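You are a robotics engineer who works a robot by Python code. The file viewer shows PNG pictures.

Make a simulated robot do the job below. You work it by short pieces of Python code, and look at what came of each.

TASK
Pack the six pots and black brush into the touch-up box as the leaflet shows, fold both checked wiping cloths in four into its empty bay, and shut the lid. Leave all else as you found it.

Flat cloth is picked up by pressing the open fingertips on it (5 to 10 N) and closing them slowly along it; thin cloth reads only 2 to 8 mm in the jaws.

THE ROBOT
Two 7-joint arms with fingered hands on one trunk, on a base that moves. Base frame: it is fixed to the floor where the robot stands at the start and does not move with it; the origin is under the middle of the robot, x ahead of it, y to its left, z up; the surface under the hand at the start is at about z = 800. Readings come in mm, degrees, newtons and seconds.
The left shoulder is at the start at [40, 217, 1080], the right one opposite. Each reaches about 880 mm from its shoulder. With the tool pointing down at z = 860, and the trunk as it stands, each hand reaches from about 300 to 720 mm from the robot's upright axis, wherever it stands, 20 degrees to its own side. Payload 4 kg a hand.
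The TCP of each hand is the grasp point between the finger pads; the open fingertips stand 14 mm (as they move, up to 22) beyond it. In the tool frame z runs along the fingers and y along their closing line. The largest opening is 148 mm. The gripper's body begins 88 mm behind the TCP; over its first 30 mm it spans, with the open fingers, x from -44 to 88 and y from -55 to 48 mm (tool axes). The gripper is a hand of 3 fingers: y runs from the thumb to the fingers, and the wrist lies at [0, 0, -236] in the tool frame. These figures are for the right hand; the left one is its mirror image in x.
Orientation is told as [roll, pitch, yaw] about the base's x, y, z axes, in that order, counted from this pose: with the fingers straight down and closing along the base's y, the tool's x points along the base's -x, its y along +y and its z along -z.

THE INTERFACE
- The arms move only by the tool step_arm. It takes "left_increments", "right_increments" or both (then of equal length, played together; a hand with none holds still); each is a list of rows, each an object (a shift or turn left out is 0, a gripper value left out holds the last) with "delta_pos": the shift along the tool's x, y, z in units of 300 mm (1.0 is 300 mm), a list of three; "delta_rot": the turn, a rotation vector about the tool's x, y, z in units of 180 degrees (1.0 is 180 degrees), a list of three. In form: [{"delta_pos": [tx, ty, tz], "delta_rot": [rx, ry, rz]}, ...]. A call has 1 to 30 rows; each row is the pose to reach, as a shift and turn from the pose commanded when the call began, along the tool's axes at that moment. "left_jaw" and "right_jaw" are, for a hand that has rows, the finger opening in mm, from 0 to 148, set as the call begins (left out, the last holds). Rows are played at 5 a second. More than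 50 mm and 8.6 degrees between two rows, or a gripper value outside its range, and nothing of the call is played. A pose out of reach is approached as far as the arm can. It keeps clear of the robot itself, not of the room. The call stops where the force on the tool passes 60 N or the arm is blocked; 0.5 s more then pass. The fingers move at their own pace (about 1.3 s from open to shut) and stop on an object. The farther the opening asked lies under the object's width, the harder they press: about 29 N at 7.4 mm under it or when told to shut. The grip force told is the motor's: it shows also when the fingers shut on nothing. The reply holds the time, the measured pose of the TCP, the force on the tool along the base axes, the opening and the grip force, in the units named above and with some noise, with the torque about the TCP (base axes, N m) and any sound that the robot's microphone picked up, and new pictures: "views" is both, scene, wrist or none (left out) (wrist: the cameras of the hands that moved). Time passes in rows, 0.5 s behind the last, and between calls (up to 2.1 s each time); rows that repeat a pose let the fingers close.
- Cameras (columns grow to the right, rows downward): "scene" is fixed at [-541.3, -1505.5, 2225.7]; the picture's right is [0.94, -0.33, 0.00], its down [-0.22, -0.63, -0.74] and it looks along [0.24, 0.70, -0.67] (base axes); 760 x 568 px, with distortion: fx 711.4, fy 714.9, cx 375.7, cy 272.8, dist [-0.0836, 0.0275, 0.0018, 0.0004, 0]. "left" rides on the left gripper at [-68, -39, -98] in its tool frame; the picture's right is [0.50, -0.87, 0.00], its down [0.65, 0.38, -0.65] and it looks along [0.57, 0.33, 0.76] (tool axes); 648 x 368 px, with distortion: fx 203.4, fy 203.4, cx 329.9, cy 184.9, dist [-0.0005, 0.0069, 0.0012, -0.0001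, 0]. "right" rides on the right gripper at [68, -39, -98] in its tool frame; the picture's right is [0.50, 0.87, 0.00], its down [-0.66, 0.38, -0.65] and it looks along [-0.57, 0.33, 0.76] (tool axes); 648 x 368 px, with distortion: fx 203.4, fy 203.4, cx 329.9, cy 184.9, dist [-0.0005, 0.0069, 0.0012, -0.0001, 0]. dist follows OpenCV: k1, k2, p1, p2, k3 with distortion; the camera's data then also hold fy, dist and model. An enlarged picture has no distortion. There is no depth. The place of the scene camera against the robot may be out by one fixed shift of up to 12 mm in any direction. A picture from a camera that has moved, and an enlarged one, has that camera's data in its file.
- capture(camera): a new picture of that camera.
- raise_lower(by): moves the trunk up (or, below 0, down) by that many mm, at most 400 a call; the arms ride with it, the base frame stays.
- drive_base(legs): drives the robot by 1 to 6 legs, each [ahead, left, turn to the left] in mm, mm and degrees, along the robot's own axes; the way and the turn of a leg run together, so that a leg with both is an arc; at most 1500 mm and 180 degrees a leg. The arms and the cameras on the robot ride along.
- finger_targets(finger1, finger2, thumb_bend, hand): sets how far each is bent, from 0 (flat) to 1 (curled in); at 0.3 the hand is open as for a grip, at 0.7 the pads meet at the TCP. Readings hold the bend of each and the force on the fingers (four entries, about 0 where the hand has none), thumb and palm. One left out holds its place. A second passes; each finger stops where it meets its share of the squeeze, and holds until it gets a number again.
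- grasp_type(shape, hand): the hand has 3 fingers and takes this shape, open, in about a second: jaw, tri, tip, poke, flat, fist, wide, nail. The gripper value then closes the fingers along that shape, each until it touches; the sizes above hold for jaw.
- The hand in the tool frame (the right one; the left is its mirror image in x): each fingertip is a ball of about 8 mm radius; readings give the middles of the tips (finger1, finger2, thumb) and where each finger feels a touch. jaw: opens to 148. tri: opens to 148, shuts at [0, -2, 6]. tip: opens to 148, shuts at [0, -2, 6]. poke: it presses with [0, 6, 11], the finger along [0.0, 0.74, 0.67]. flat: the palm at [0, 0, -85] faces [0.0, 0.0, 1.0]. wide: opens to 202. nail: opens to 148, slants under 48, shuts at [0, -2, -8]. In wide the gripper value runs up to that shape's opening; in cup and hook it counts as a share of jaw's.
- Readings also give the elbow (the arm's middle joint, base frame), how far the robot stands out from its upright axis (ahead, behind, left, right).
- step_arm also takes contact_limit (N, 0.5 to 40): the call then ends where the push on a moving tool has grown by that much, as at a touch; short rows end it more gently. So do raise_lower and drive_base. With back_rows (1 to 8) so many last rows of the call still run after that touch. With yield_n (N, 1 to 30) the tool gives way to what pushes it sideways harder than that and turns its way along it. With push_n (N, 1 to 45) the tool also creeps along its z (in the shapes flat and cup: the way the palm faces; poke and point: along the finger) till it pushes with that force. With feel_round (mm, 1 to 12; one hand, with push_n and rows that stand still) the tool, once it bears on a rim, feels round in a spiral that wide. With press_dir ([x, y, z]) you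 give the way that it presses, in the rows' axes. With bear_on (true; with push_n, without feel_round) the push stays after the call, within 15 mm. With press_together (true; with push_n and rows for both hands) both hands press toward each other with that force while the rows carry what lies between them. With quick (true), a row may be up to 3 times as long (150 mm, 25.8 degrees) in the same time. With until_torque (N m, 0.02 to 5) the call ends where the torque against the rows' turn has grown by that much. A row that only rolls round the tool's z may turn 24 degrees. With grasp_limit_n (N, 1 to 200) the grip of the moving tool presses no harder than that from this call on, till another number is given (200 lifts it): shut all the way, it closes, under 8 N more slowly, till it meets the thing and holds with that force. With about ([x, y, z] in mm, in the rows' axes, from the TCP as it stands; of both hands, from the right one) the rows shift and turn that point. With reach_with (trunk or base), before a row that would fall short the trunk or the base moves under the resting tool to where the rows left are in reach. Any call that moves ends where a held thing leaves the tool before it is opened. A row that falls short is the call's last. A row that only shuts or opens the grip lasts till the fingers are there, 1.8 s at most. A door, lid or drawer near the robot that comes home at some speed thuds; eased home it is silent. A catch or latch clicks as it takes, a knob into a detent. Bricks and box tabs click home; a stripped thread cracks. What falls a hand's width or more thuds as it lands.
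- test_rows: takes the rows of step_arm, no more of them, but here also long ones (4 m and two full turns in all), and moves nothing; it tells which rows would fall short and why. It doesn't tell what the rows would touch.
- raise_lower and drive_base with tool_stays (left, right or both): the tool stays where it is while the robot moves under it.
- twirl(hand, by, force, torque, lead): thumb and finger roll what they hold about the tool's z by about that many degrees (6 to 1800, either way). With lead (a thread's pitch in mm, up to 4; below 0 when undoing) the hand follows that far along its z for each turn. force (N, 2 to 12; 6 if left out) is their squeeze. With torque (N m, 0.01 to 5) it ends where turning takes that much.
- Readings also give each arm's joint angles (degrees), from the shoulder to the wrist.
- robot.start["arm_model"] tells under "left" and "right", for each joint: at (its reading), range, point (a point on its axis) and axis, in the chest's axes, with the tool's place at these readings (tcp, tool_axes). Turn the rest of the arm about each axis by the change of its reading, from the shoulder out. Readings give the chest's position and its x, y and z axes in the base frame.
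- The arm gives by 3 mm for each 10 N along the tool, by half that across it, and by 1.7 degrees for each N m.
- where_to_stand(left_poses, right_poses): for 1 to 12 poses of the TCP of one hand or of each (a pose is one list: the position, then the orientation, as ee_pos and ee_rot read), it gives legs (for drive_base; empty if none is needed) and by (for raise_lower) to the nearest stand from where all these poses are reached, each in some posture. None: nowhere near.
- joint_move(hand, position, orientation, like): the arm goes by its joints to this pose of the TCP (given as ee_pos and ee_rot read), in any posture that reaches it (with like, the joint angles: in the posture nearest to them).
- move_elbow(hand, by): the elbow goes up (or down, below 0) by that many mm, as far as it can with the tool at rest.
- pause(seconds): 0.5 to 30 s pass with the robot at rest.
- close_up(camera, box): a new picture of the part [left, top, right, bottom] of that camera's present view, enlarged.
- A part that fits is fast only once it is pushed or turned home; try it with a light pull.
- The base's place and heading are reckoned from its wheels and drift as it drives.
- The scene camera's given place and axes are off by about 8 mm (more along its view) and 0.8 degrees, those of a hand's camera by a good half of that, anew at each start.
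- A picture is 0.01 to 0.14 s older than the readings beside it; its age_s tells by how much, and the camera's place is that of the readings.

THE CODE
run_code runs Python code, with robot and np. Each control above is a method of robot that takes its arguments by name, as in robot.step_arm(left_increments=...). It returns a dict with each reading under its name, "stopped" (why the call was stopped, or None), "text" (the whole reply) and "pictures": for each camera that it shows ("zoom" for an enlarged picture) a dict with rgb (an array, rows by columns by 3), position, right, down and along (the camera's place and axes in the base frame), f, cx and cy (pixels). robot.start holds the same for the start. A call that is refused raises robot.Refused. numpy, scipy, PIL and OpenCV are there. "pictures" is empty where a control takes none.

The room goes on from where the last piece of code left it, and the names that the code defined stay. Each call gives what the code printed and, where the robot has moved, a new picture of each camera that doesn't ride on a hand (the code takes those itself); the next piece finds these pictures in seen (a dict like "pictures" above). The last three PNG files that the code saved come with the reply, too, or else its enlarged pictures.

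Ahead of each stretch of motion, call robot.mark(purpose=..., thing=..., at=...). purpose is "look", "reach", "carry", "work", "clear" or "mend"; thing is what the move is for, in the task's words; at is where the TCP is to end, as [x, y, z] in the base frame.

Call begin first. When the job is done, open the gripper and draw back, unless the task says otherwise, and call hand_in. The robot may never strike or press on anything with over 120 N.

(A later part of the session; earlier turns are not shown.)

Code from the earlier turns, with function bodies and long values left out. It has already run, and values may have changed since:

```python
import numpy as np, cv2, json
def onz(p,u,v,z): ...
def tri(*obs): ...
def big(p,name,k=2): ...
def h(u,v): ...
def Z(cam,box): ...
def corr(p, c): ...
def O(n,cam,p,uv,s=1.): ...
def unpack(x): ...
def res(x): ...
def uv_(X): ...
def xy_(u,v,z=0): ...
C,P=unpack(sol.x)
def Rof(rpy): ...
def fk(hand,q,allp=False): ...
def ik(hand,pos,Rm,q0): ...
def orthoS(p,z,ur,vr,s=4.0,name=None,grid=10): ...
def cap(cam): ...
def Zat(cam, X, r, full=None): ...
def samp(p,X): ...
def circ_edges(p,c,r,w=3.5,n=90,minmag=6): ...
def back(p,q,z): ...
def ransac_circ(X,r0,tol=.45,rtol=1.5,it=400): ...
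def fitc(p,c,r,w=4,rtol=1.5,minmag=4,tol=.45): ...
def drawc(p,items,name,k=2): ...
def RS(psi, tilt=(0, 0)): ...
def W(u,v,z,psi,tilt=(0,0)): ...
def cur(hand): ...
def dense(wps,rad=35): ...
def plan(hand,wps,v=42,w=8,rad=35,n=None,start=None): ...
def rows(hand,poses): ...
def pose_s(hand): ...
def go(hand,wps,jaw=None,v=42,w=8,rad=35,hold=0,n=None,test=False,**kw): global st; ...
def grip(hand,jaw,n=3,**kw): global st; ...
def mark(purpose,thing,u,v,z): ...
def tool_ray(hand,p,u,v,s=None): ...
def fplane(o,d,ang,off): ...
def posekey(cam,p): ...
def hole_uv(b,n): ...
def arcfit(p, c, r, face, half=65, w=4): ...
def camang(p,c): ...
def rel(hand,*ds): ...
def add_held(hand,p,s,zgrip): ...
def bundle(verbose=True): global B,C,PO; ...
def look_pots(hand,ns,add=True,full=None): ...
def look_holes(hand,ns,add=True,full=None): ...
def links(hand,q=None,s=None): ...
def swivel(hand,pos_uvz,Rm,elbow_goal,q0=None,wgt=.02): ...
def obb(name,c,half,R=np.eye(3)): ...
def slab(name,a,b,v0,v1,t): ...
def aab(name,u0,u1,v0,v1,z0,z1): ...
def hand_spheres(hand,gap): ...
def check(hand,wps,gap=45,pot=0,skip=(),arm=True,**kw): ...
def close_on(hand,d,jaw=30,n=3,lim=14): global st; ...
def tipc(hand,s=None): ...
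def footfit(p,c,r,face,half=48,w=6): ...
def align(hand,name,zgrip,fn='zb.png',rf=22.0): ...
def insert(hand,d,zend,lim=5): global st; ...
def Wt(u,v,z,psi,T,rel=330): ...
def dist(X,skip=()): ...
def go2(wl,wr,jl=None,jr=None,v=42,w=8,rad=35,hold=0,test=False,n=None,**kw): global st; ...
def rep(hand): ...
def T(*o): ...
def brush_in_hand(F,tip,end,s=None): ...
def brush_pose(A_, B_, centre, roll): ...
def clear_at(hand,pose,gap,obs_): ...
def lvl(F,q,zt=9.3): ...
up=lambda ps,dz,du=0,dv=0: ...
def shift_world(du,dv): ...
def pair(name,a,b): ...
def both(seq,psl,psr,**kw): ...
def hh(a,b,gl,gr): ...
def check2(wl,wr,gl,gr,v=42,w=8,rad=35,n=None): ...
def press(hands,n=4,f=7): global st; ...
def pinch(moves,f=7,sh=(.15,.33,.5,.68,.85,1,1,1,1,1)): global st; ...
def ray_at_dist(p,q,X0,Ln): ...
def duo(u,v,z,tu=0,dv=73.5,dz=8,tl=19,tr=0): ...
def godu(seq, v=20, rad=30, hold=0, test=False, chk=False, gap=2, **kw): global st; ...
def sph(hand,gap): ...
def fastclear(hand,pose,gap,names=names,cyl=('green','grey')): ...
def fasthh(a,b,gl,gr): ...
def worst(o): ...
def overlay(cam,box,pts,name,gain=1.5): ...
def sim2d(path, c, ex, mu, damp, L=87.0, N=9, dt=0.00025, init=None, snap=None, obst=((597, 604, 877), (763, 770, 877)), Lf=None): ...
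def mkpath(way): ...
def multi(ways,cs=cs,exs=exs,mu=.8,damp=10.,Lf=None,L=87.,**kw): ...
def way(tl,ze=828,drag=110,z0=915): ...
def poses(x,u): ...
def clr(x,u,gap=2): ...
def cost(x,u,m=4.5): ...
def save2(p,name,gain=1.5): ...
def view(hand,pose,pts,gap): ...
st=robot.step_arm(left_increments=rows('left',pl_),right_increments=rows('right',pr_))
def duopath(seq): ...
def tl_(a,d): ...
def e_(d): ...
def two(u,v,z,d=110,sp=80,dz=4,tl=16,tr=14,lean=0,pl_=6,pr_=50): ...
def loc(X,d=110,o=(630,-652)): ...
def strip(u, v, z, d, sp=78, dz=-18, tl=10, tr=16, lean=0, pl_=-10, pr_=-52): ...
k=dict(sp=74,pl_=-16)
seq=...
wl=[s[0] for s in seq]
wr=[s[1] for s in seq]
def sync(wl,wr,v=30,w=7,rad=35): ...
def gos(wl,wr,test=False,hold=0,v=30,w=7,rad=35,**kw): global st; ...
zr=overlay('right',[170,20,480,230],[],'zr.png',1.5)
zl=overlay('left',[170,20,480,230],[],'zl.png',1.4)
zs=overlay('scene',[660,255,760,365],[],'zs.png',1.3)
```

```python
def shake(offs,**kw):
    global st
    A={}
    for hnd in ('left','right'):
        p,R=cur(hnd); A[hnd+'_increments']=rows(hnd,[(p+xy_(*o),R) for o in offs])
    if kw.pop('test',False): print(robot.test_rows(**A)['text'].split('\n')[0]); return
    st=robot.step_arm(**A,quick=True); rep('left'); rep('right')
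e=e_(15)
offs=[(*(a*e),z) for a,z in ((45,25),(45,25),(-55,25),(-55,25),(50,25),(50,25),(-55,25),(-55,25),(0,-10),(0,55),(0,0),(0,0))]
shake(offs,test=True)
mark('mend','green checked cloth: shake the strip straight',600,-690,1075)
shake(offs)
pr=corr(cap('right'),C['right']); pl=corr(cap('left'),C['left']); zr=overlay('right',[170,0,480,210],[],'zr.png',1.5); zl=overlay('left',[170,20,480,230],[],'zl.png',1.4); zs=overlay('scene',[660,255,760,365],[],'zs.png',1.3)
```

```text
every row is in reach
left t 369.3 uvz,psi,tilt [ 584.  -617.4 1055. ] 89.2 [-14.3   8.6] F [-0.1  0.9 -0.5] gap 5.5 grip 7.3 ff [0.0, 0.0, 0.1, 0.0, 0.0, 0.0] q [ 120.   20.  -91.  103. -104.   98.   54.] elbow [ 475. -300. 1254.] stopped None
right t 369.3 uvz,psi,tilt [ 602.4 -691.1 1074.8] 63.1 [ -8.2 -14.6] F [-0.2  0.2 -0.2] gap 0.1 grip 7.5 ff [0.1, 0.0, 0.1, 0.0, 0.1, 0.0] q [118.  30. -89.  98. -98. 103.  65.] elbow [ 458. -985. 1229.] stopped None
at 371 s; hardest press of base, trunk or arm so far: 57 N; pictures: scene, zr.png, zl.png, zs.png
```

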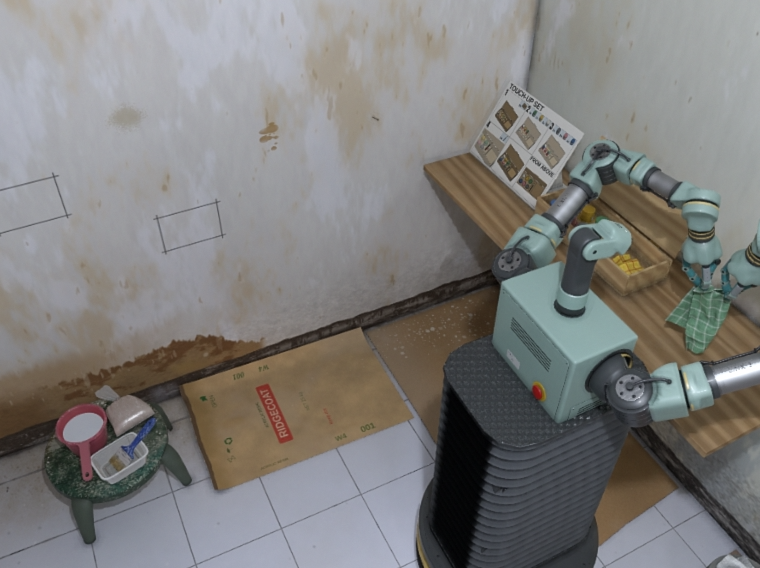

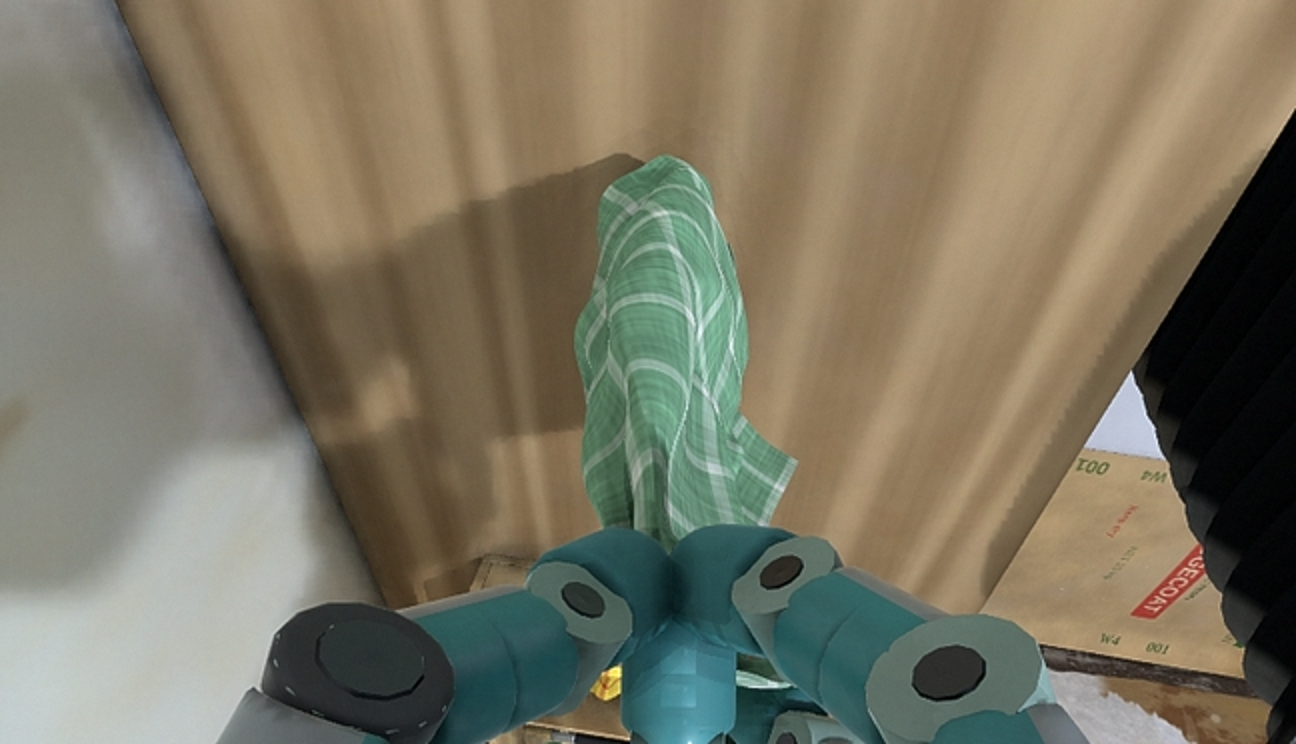

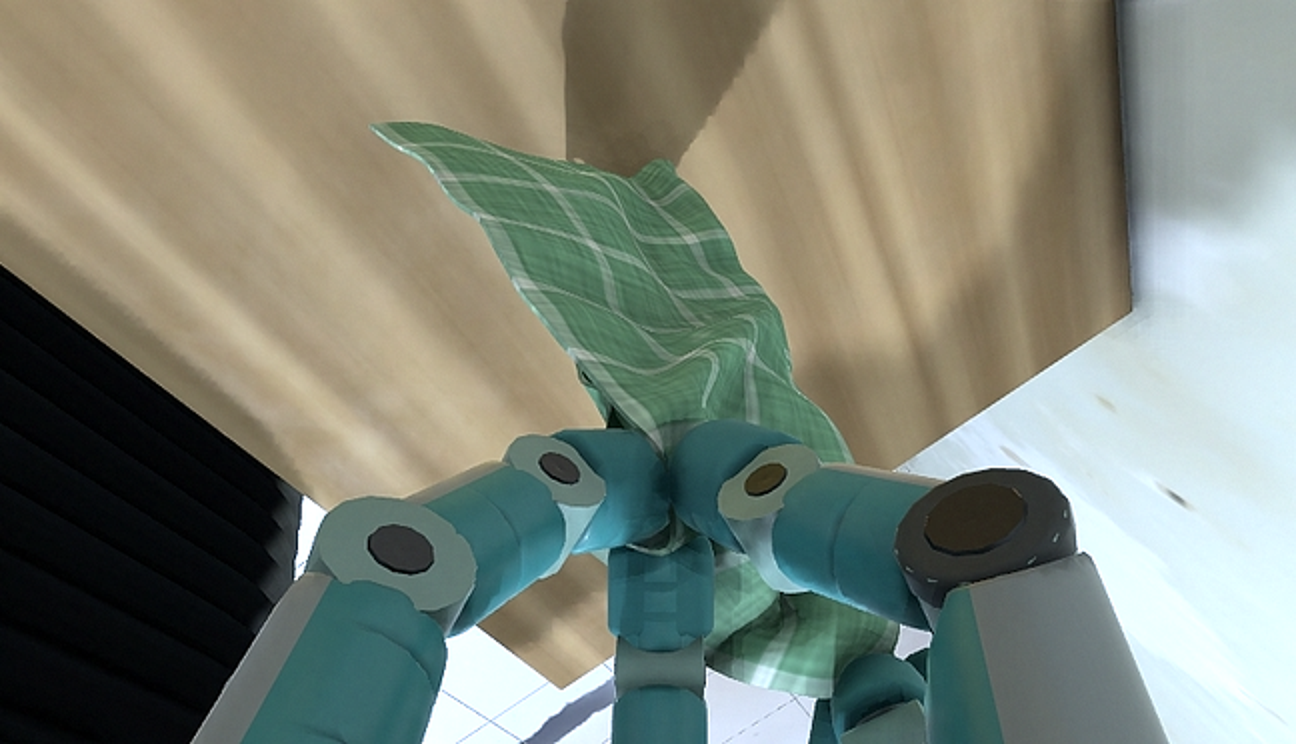

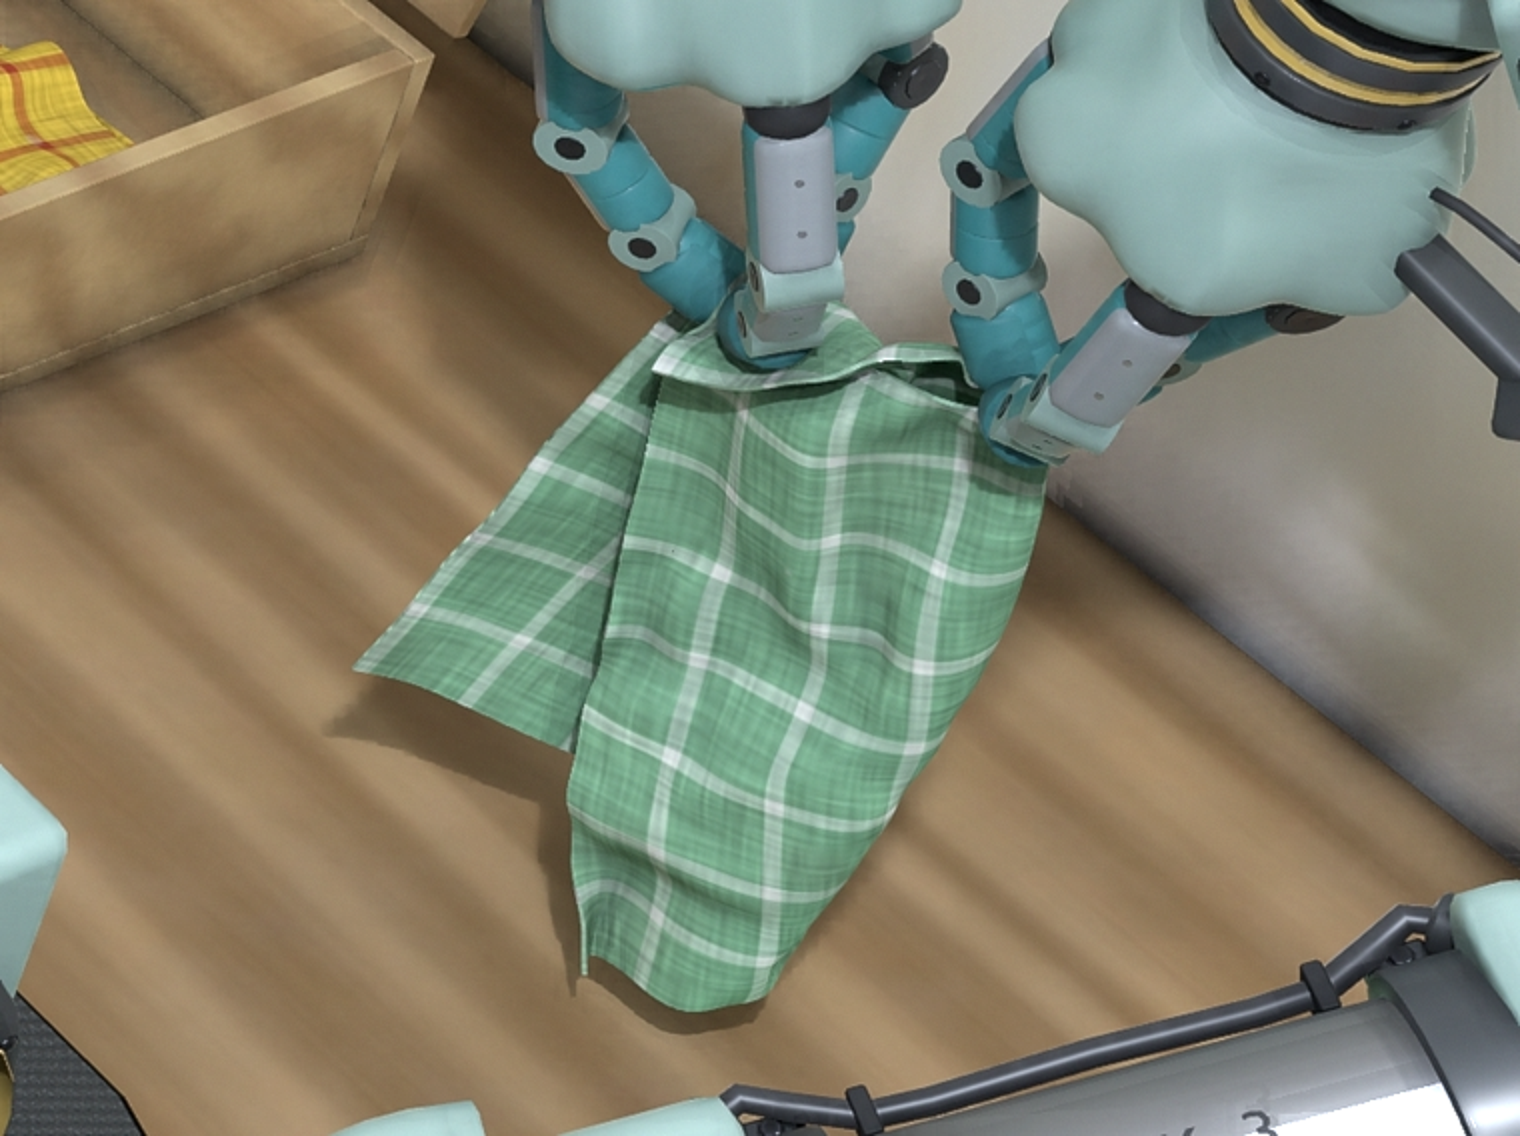

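```python
def loc2(X): 
    r=np.array(X[:2])-np.array([602,-691]); return np.array([r@e_(15),r@e_(105),X[2]]).round()
for nme,a,b in [('OTc s-l',(zs,(355,668)),(zl,(371,126))),('OTc s-r',(zs,(355,668)),(zr,(797,460))),('OTc l-r',(zl,(371,126)),(zr,(797,460))),('OBc s-r',(zs,(585,975)),(zr,(733,252))),('bottom s-r',(zs,(740,1008)),(zr,(665,157))),('s7 hem',(zs,(415,607)),(zl,(410,152))),('s6 hem',(zs,(480,535)),(zl,(445,182))),('s5',(zs,(540,465)),(zl,(478,215))),('s4',(zs,(600,400)),(zl,(522,287))),('s3',(zs,(665,330)),(zl,(577,356)))]:
    X,e=T(a,b); print(nme,X,loc2(X),e)
print('OBc ray',[loc2(uv_(onz(zs,*h(585,975),z))) for z in (825,840,855,870)])
print('crease end ray',[loc2(uv_(onz(zs,*h(760,1000),z))) for z in (825,840,855,870)])
zs2=overlay('scene',[685,275,740,315],[],'zs.png',1.3)
zr2=overlay('right',[270,30,390,170],[],'zr.png',1.6); zl2=overlay('left',[220,40,420,170],[],'zl.png',1.7)
```

```text
OTc s-l [ 568.3 -564.6  873.5] [  0. 131. 874.] [3.3, 3.3]
OTc s-r [ 571.4 -560.6  866.2] [  4. 134. 866.] [2.7, 2.7]
OTc l-r [ 570.8 -567.5  870.8] [  2. 127. 871.] [0.8, 0.8]
OBc s-r [ 615.7 -623.   793.8] [ 31.  62. 794.] [3.0, 3.0]
bottom s-r [ 650.  -651.1  786.2] [ 57.  26. 786.] [1.5, 1.5]
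s7 hem [ 574.5 -571.6  899.4] [  4. 122. 899.] [4.3, 4.3]
s6 hem [ 579.6 -577.7  928.9] [  8. 115. 929.] [3.9, 3.9]
s5 [ 583.6 -582.6  956.8] [ 10. 109. 957.] [3.1, 3.1]
s4 [ 583.7 -591.5  987.2] [  8. 101. 987.] [3.4, 3.4]
s3 [ 586.4 -598.6 1016.2] [   9.   93. 1016.] [3.0, 3.0]
OBc ray [array([ -4.,  50., 825.]), array([-20.,  46., 840.]), array([-35.,  41., 855.]), array([-51.,  37., 870.])]
crease end ray [array([ 22.,  15., 825.]), array([  6.,  11., 840.]), array([-10.,   7., 855.]), array([-26.,   3., 870.])]
at 374 s; hardest press of base, trunk or arm so far: 57 N; pictures: zs.png, zr.png, zl.png
```

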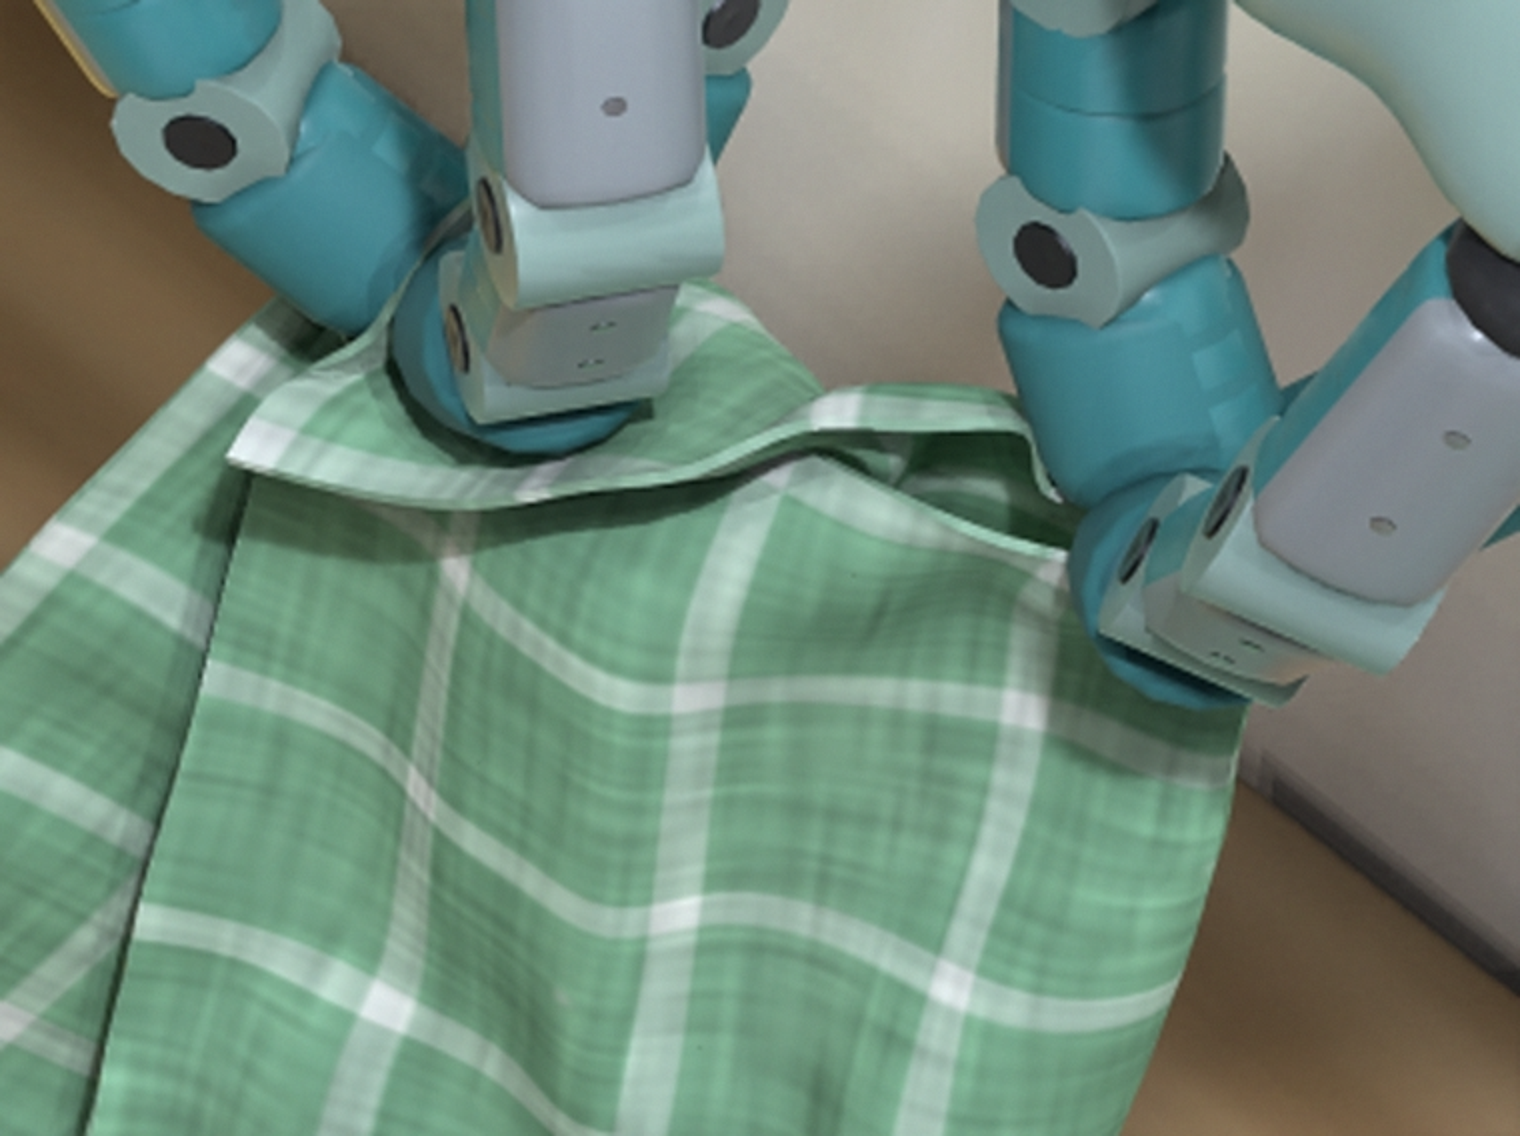

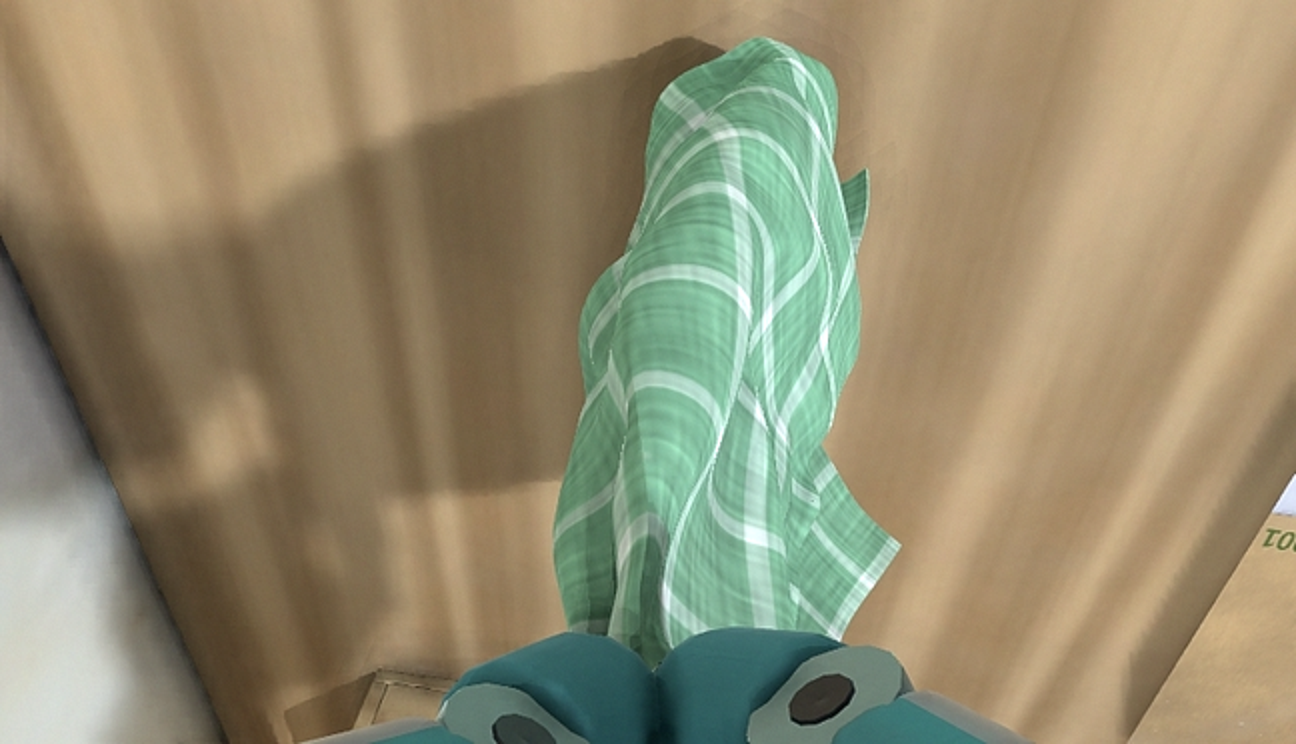

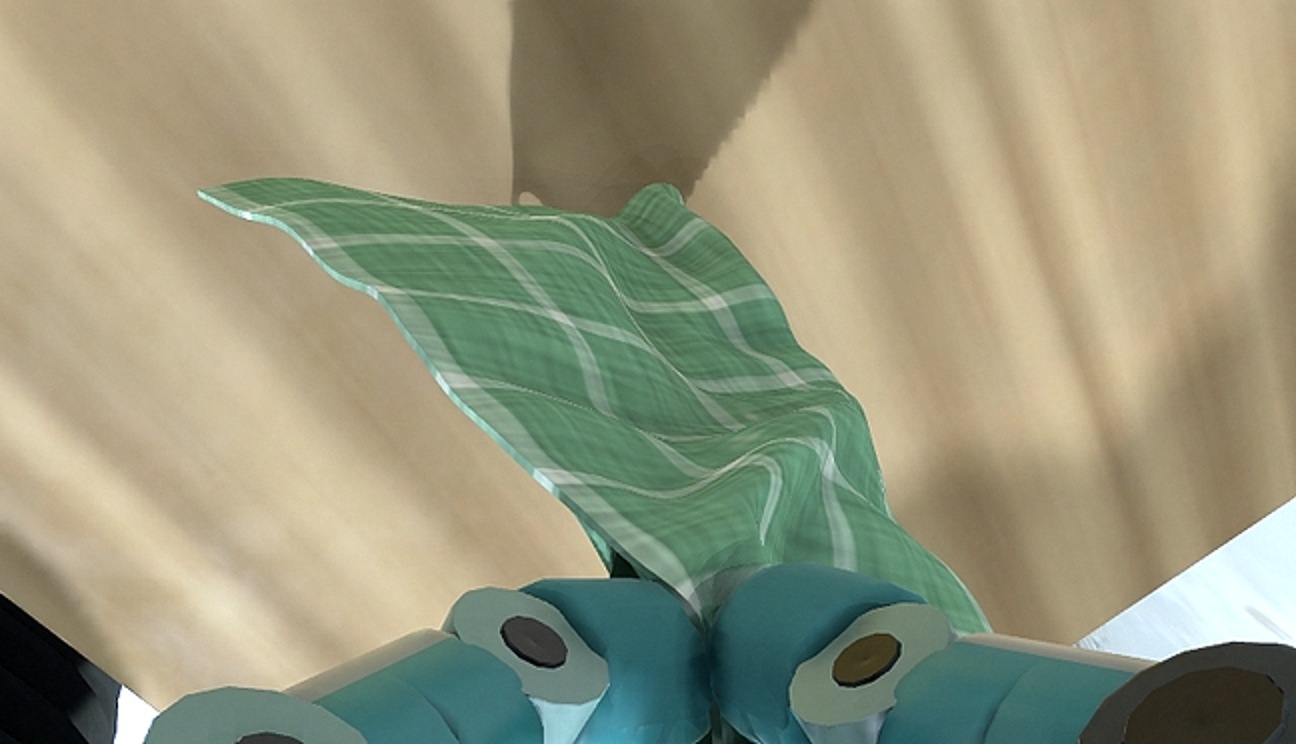

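```python
def lay1(u,z,el,lean):
    c,s=np.cos(np.radians(el)),np.sin(np.radians(el))
    return W(u+27*c,-670,z-27*s,76,(lean,12)),W(u,-740,z,50,(lean,-10))
seq=[lay1(690,1078,90,-14),lay1(705,1045,90,-18),lay1(690,1010,80,-22),lay1(640,962,62,-24),lay1(580,910,48,-22),lay1(525,862,30,-18),lay1(490,830,5,-14)]
wl=[s[0] for s in seq]; wr=[s[1] for s in seq]
a,b=gos(wl,wr,test=True,v=26)
print(min(worst(fastclear('left',p,5,['shelf','backwall','rightw'],()))[1] for p in a),min(worst(fastclear('right',p,1,['shelf','backwall'],()))[1] for p in b),fasthh(a[-1],b[-1],30,30))
```

```text
20 hh [17, 15, 13, 11, 8, 8, 8, 8, 7, 6, 6, 6, 6, 6, 7, 7, 4, 1, -2, -3] sp [78, 77, 76, 76, 74, 75, 75, 75, 75, 75, 75, 75, 75, 75, 75, 75, 75, 75, 75, 75]
every row is in reach
10.9 13.6 -7.1530731902298434
at 374 s; hardest press of base, trunk or arm so far: 57 N; pictures: scene
```

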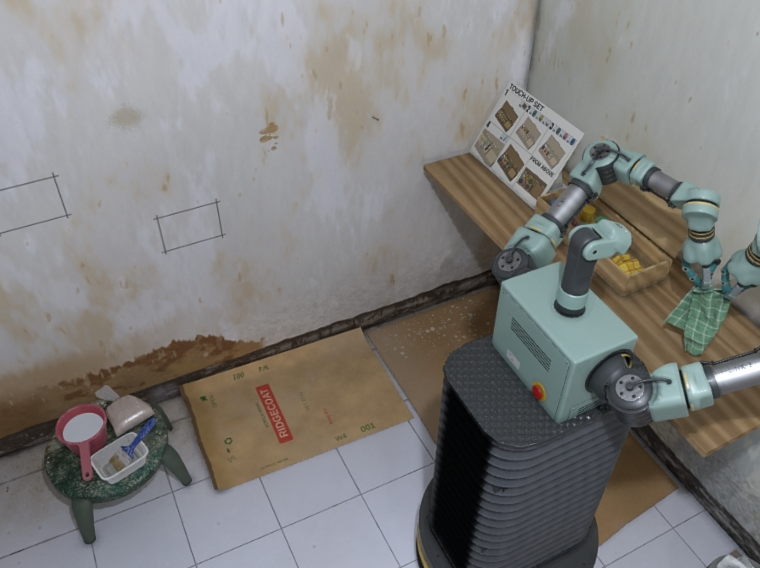

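```python
def lay1(u,z,el,lean,pl_,pr_):
    c,s=np.cos(np.radians(el)),np.sin(np.radians(el))
    return W(u+25*c,-669,z-27*s,pl_,(lean+4*c,16)),W(u,-740,z,pr_,(lean-3*c,-15))
seq=[lay1(690,1078,90,-14,76,58),lay1(705,1045,90,-18,72,60),lay1(690,1010,80,-22,70,63),lay1(640,962,62,-24,66,70),lay1(580,910,48,-22,62,77),lay1(525,862,30,-18,60,83),lay1(490,831,5,-14,58,86)]
wl=[s[0] for s in seq]; wr=[s[1] for s in seq]
a,b=gos(wl,wr,test=True,v=26)
c1=min(worst(fastclear('left',p,5,['shelf','backwall','rightw'],()))[1] for p in a); c2=min(worst(fastclear('right',p,1,['shelf','backwall'],()))[1] for p in b); c3=fasthh(a[-1],b[-1],30,30); c4=min(fasthh(x,y,5,1) for x,y in zip(a,b)); print(c1,c2,c3,c4)
if min(c1,c2,c3,c4)>7:
    mark('mend','green checked cloth: lay it flat to take two single corners',490,-740,831)
    gos(wl,wr,v=26)
    pr=corr(cap('right'),C['right']); pl=corr(cap('left'),C['left']); big(pr,'r.png'); big(pl,'l.png'); zs=overlay('scene',[650,300,760,410],[],'zs.png',1.3)
```

```text
20 hh [17, 17, 16, 16, 16, 16, 16, 15, 15, 15, 16, 17, 16, 15, 13, 12, 11, 12, 12, 13] sp [78, 77, 77, 76, 75, 76, 76, 76, 76, 76, 76, 76, 76, 76, 75, 75, 75, 75, 75, 75]
right hand would fall short: row 19, 20 (row 19: joint 4 at its end (1 is at the shoulder); short by 10.0 mm and 1.0 degrees; the last pose is in reach with the trunk moved by 50.0 mm; with reach_with the robot looks for a place from which the rows are in reach)
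11.9 14.2 0.07165417937412855 11.44956434626961
at 374 s; hardest press of base, trunk or arm so far: 57 N; pictures: scene
```

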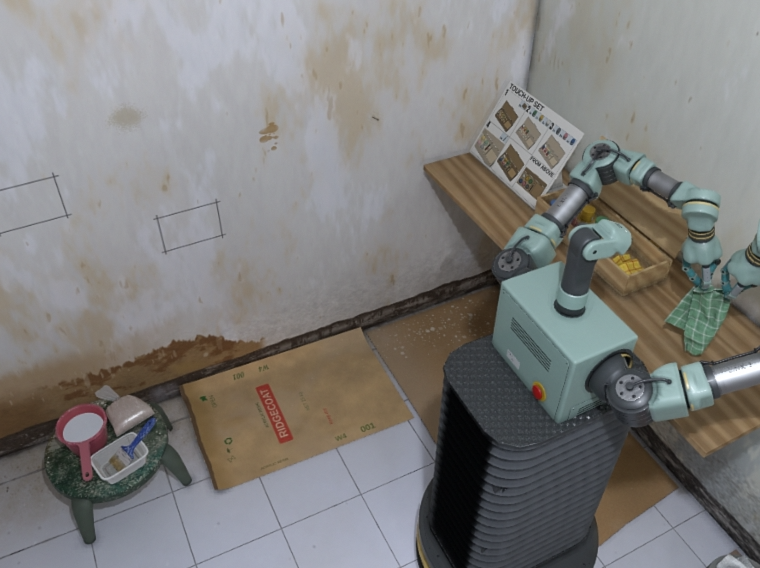

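```python
res=[]
for pl_ in (40,50,60,70,80):
    for pr_ in (30,40,50,60,80,100):
        res.append((round(fasthh(W(528,-668,829,pl_,(0,20)),W(503,-740,831,pr_,(-6,-17)),24,24)),pl_,pr_))
print(sorted(res)[::-1][:10])
def lay1(u,z,el,lean,pl_,pr_):
    c,s=np.cos(np.radians(el)),np.sin(np.radians(el))
    return W(u+25*c,-668,z-27*s,pl_,(lean+4*c,17+3*c)),W(u,-740,z,pr_,(lean-2*c,-15-2*c))
seq=[lay1(700,1078,90,-14,76,58),lay1(718,1045,90,-18,72,56),lay1(703,1010,80,-22,68,54),lay1(653,962,62,-24,62,52),lay1(593,910,48,-20,56,50),lay1(538,862,30,-12,52,50),lay1(503,831,5,-4,50,50)]
wl=[s[0] for s in seq]; wr=[s[1] for s in seq]
a,b=gos(wl,wr,test=True,v=26)
print(min(worst(fastclear('left',p,5,['shelf','backwall','rightw'],()))[1] for p in a),min(worst(fastclear('right',p,1,['shelf','backwall'],()))[1] for p in b),fasthh(a[-1],b[-1],24,24))
```

```text
[(25, 40, 100), (22, 50, 30), (21, 40, 50), (20, 50, 100), (19, 60, 30), (19, 50, 40), (19, 40, 40), (18, 40, 80), (18, 40, 60), (16, 60, 100)]
20 hh [18, 18, 17, 18, 18, 19, 19, 20, 20, 20, 21, 21, 22, 23, 24, 26, 25, 24, 23, 22] sp [78, 78, 77, 77, 76, 77, 77, 77, 77, 77, 77, 77, 77, 77, 76, 76, 76, 76, 76, 76]
every row is in reach
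11.3 15.3 14.708708892733334
at 374 s; hardest press of base, trunk or arm so far: 57 N; pictures: scene
```

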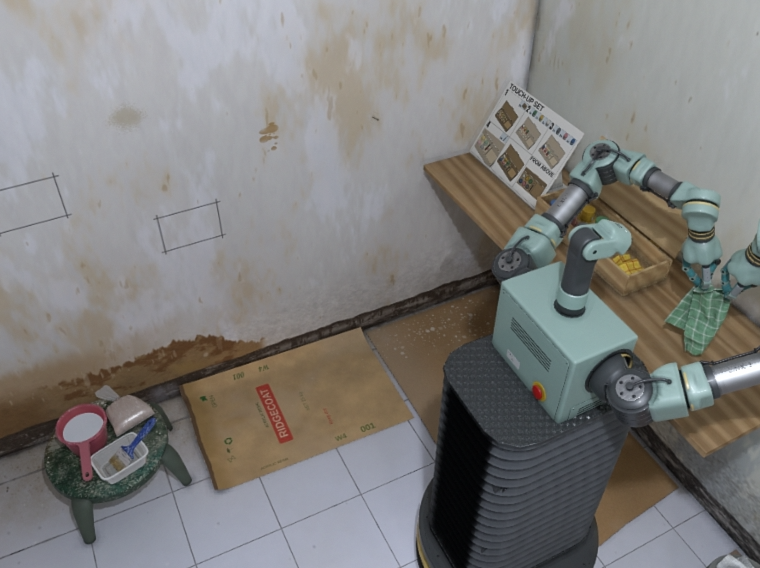

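```python
mark('mend','green checked cloth: lay it flat to take two single corners',503,-740,831)
gos(wl,wr,v=26)
pr=corr(cap('right'),C['right']); pl=corr(cap('left'),C['left']); big(pr,'r.png'); big(pl,'l.png'); zs=overlay('scene',[650,300,760,410],[],'zs.png',1.3)
```

```text
left t 378.8 uvz,psi,tilt [ 527.6 -668.7  826.7] 49.7 [-0.1 19.5] F [-0.1  0.8  0.4] gap 5.1 grip 7.8 ff [0.1, 0.0, 0.1, 0.0, 0.0, 0.1] q [  92.   19.  -99.  114. -113.   72.   35.] elbow [ 522. -303. 1087.] stopped None
right t 378.8 uvz,psi,tilt [ 501.1 -739.1  831.9] 49.7 [ -5.6 -16.6] F [ 1.2 -0.3  0.5] gap 0.1 grip 7.2 ff [0.0, 0.0, 0.0, 0.0, 0.0, 0.0] q [  89.   47.  -94.  134. -122.   83.  104.] elbow [  437. -1072.  1075.] stopped None
at 379 s; hardest press of base, trunk or arm so far: 57 N; pictures: scene, r.png, l.png, zs.png
```

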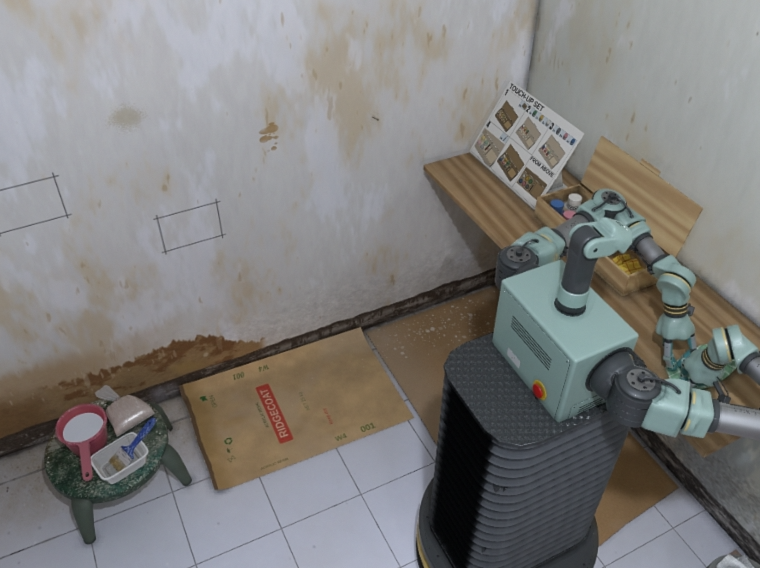

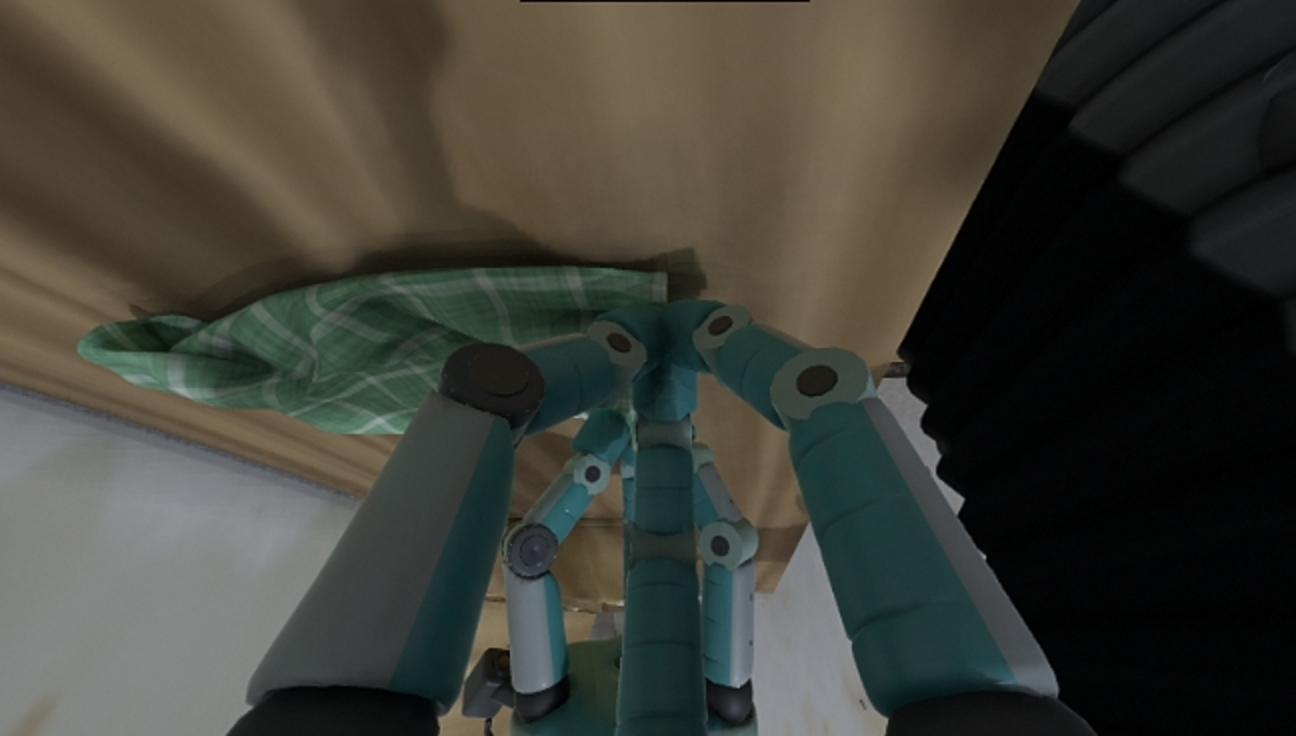

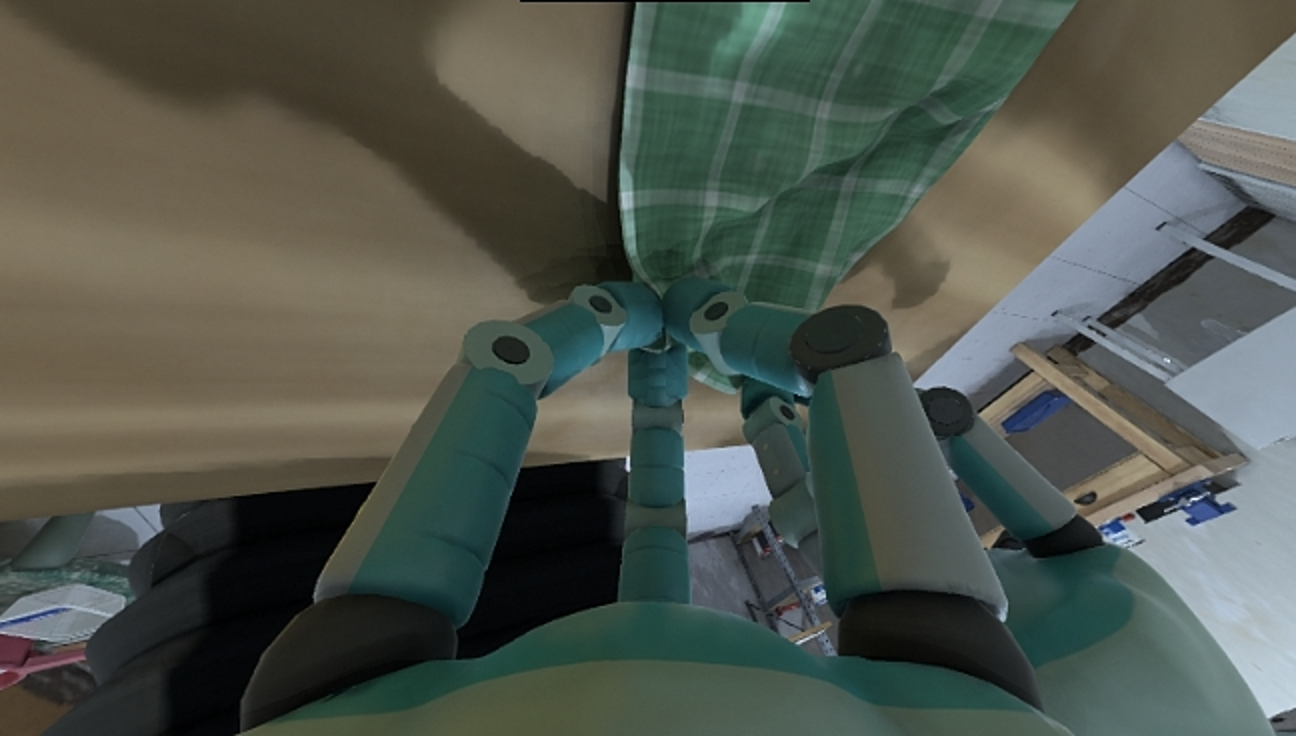

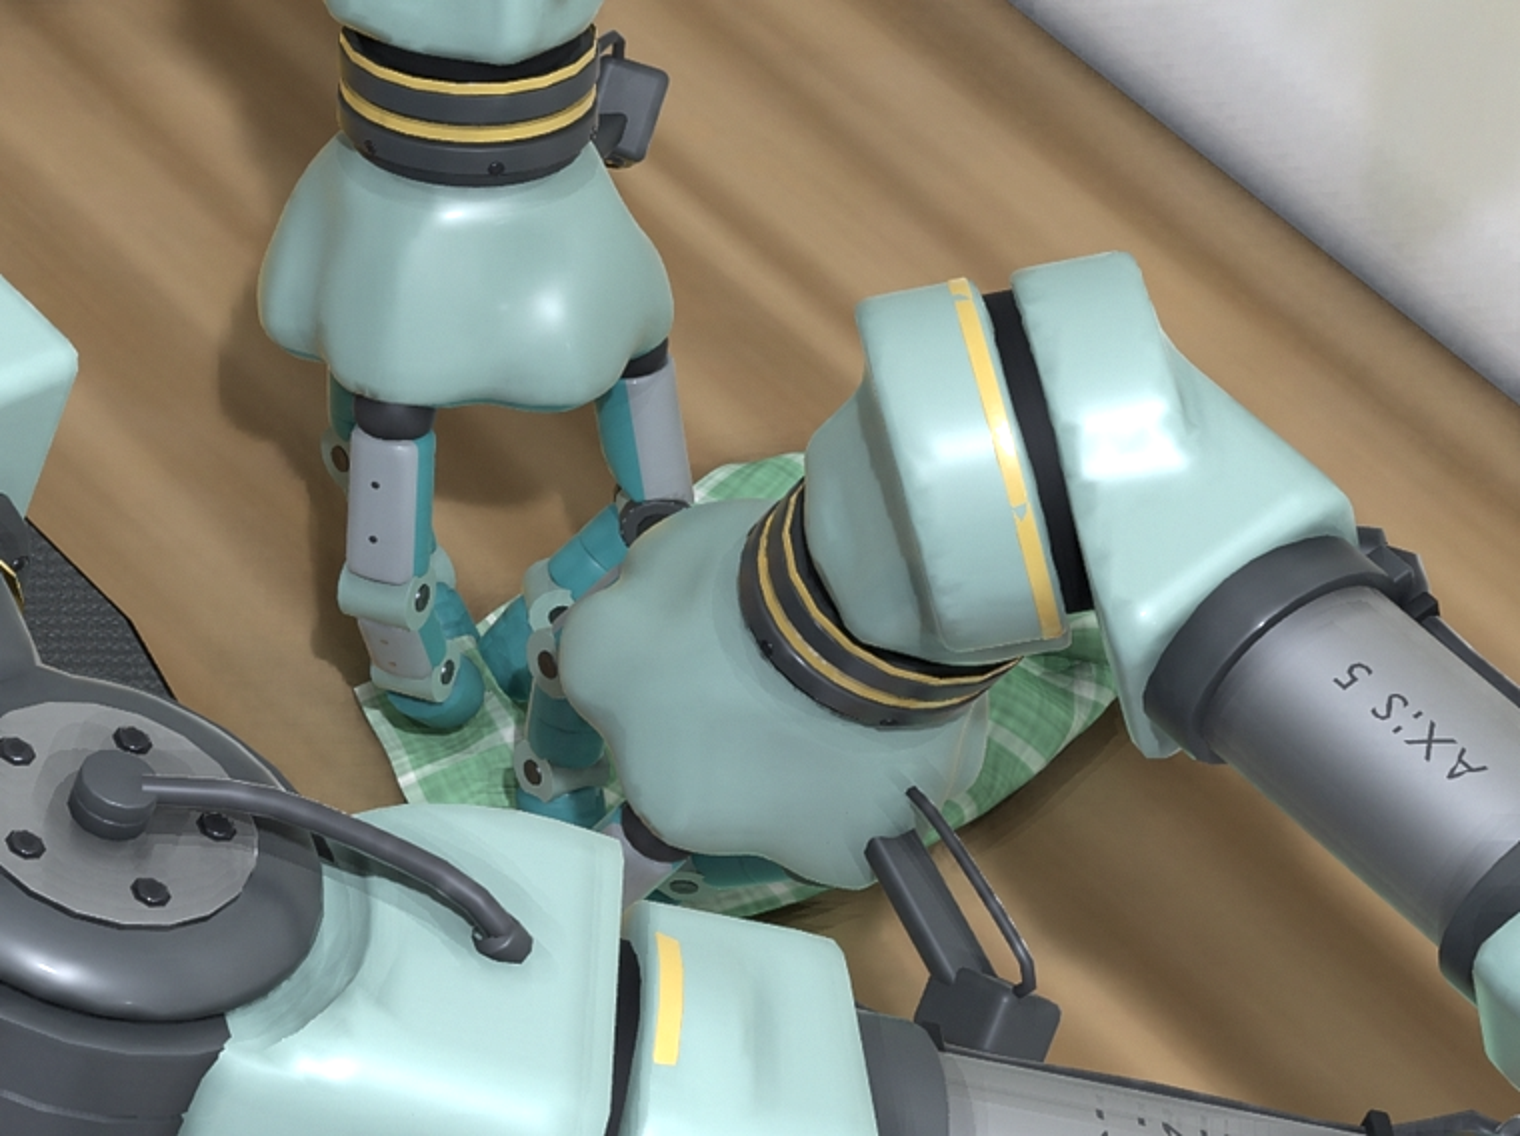

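```python
w0l=[W(527,-666,829,50,(0,20))]; w0r=[W(501,-742,833,50,(-6,-17))]
wl=[W(525,-655,872,62,(0,14)),W(505,-650,885,90,(0,4)),W(492,-660,872,105)]
wr=[W(510,-760,878,58,(-4,-12)),W(620,-745,900,100,(0,-4)),W(690,-675,875,135)]
n=15; print([round(fasthh(x,y,32,32)) for x,y in zip(plan('left',wl,n=n,start=w0l[0]),plan('right',wr,n=n,start=w0r[0]))]); go2(wl,wr,n=n,test=True)
mark('reach','green checked cloth: two adjacent corners',690,-665,820)
go2(w0l,w0r,jl=24,jr=24,n=1,hold=2)
go2(wl,wr,jl=32,jr=32,n=n)
pr=corr(cap('right'),C['right']); pl=corr(cap('left'),C['left']); big(pr,'r.png'); big(pl,'l.png')
pair('oL.png',orthoS(pl,805,(450,750),(-790,-610),s=3.5),orthoS(pr,805,(450,750),(-790,-610),s=3.5))
```

```text
[22, 31, 32, 33, 31, 28, 29, 31, 33, 36, 40, 48, 59, 68, 72]
15 every row is in reach
left fingertips at the last pose, as now bent (base frame): [[569.0, -587.0, 868.0], [572.0, -601.0, 869.0], [583.0, -587.0, 869.0]]
right fingertips at the last pose, as now bent (base frame): [[773.0, -586.0, 871.0], [766.0, -580.0, 872.0], [774.0, -576.0, 871.0]]
left t 380.4 uvz,psi,tilt [ 527.  -665.7  830. ] 50.3 [-0.4 19.5] F [-0.4 -0.   0. ] gap 24.5 grip 0.1 ff [0.0, 0.0, 0.0, 0.1, 0.0, 0.1] q [  92.   20.  -99.  114. -113.   73.   36.] elbow [ 522. -298. 1092.] stopped None
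right t 380.4 uvz,psi,tilt [ 500.5 -742.6  833.8] 50.4 [ -6.1 -16.7] F [ 0.7  0.5 -0.4] gap 24.0 grip 0.1 ff [0.0, 0.1, 0.0, 0.0, 0.1, 0.0] q [  90.   48.  -94.  134. -123.   83.  103.] elbow [  431. -1074.  1074.] stopped None
left t 383.8 uvz,psi,tilt [ 492.1 -659.8  872.6] 105.0 [ 0.5 -0.1] F [ 0.2 -0.3 -0.3] gap 32.5 grip 0.1 ff [0.1, 0.1, 0.0, 0.1, 0.0, 0.0] q [ 101.    8.  -97.  111. -110.   96.   88.] elbow [ 530. -378. 1146.] stopped None
right t 383.8 uvz,psi,tilt [ 690.2 -675.4  873.6] 134.8 [ 0.1 -0.1] F [-0.4  0.3  0.5] gap 32.0 grip 0.1 ff [0.0, 0.0, 0.0, 0.0, 0.0, 0.0] q [ 103.   13. -108.   73. -103.   96.  -17.] elbow [ 521. -880. 1151.] stopped None
at 384 s; hardest press of base, trunk or arm so far: 57 N; pictures: scene, r.png, l.png, oL.png
```

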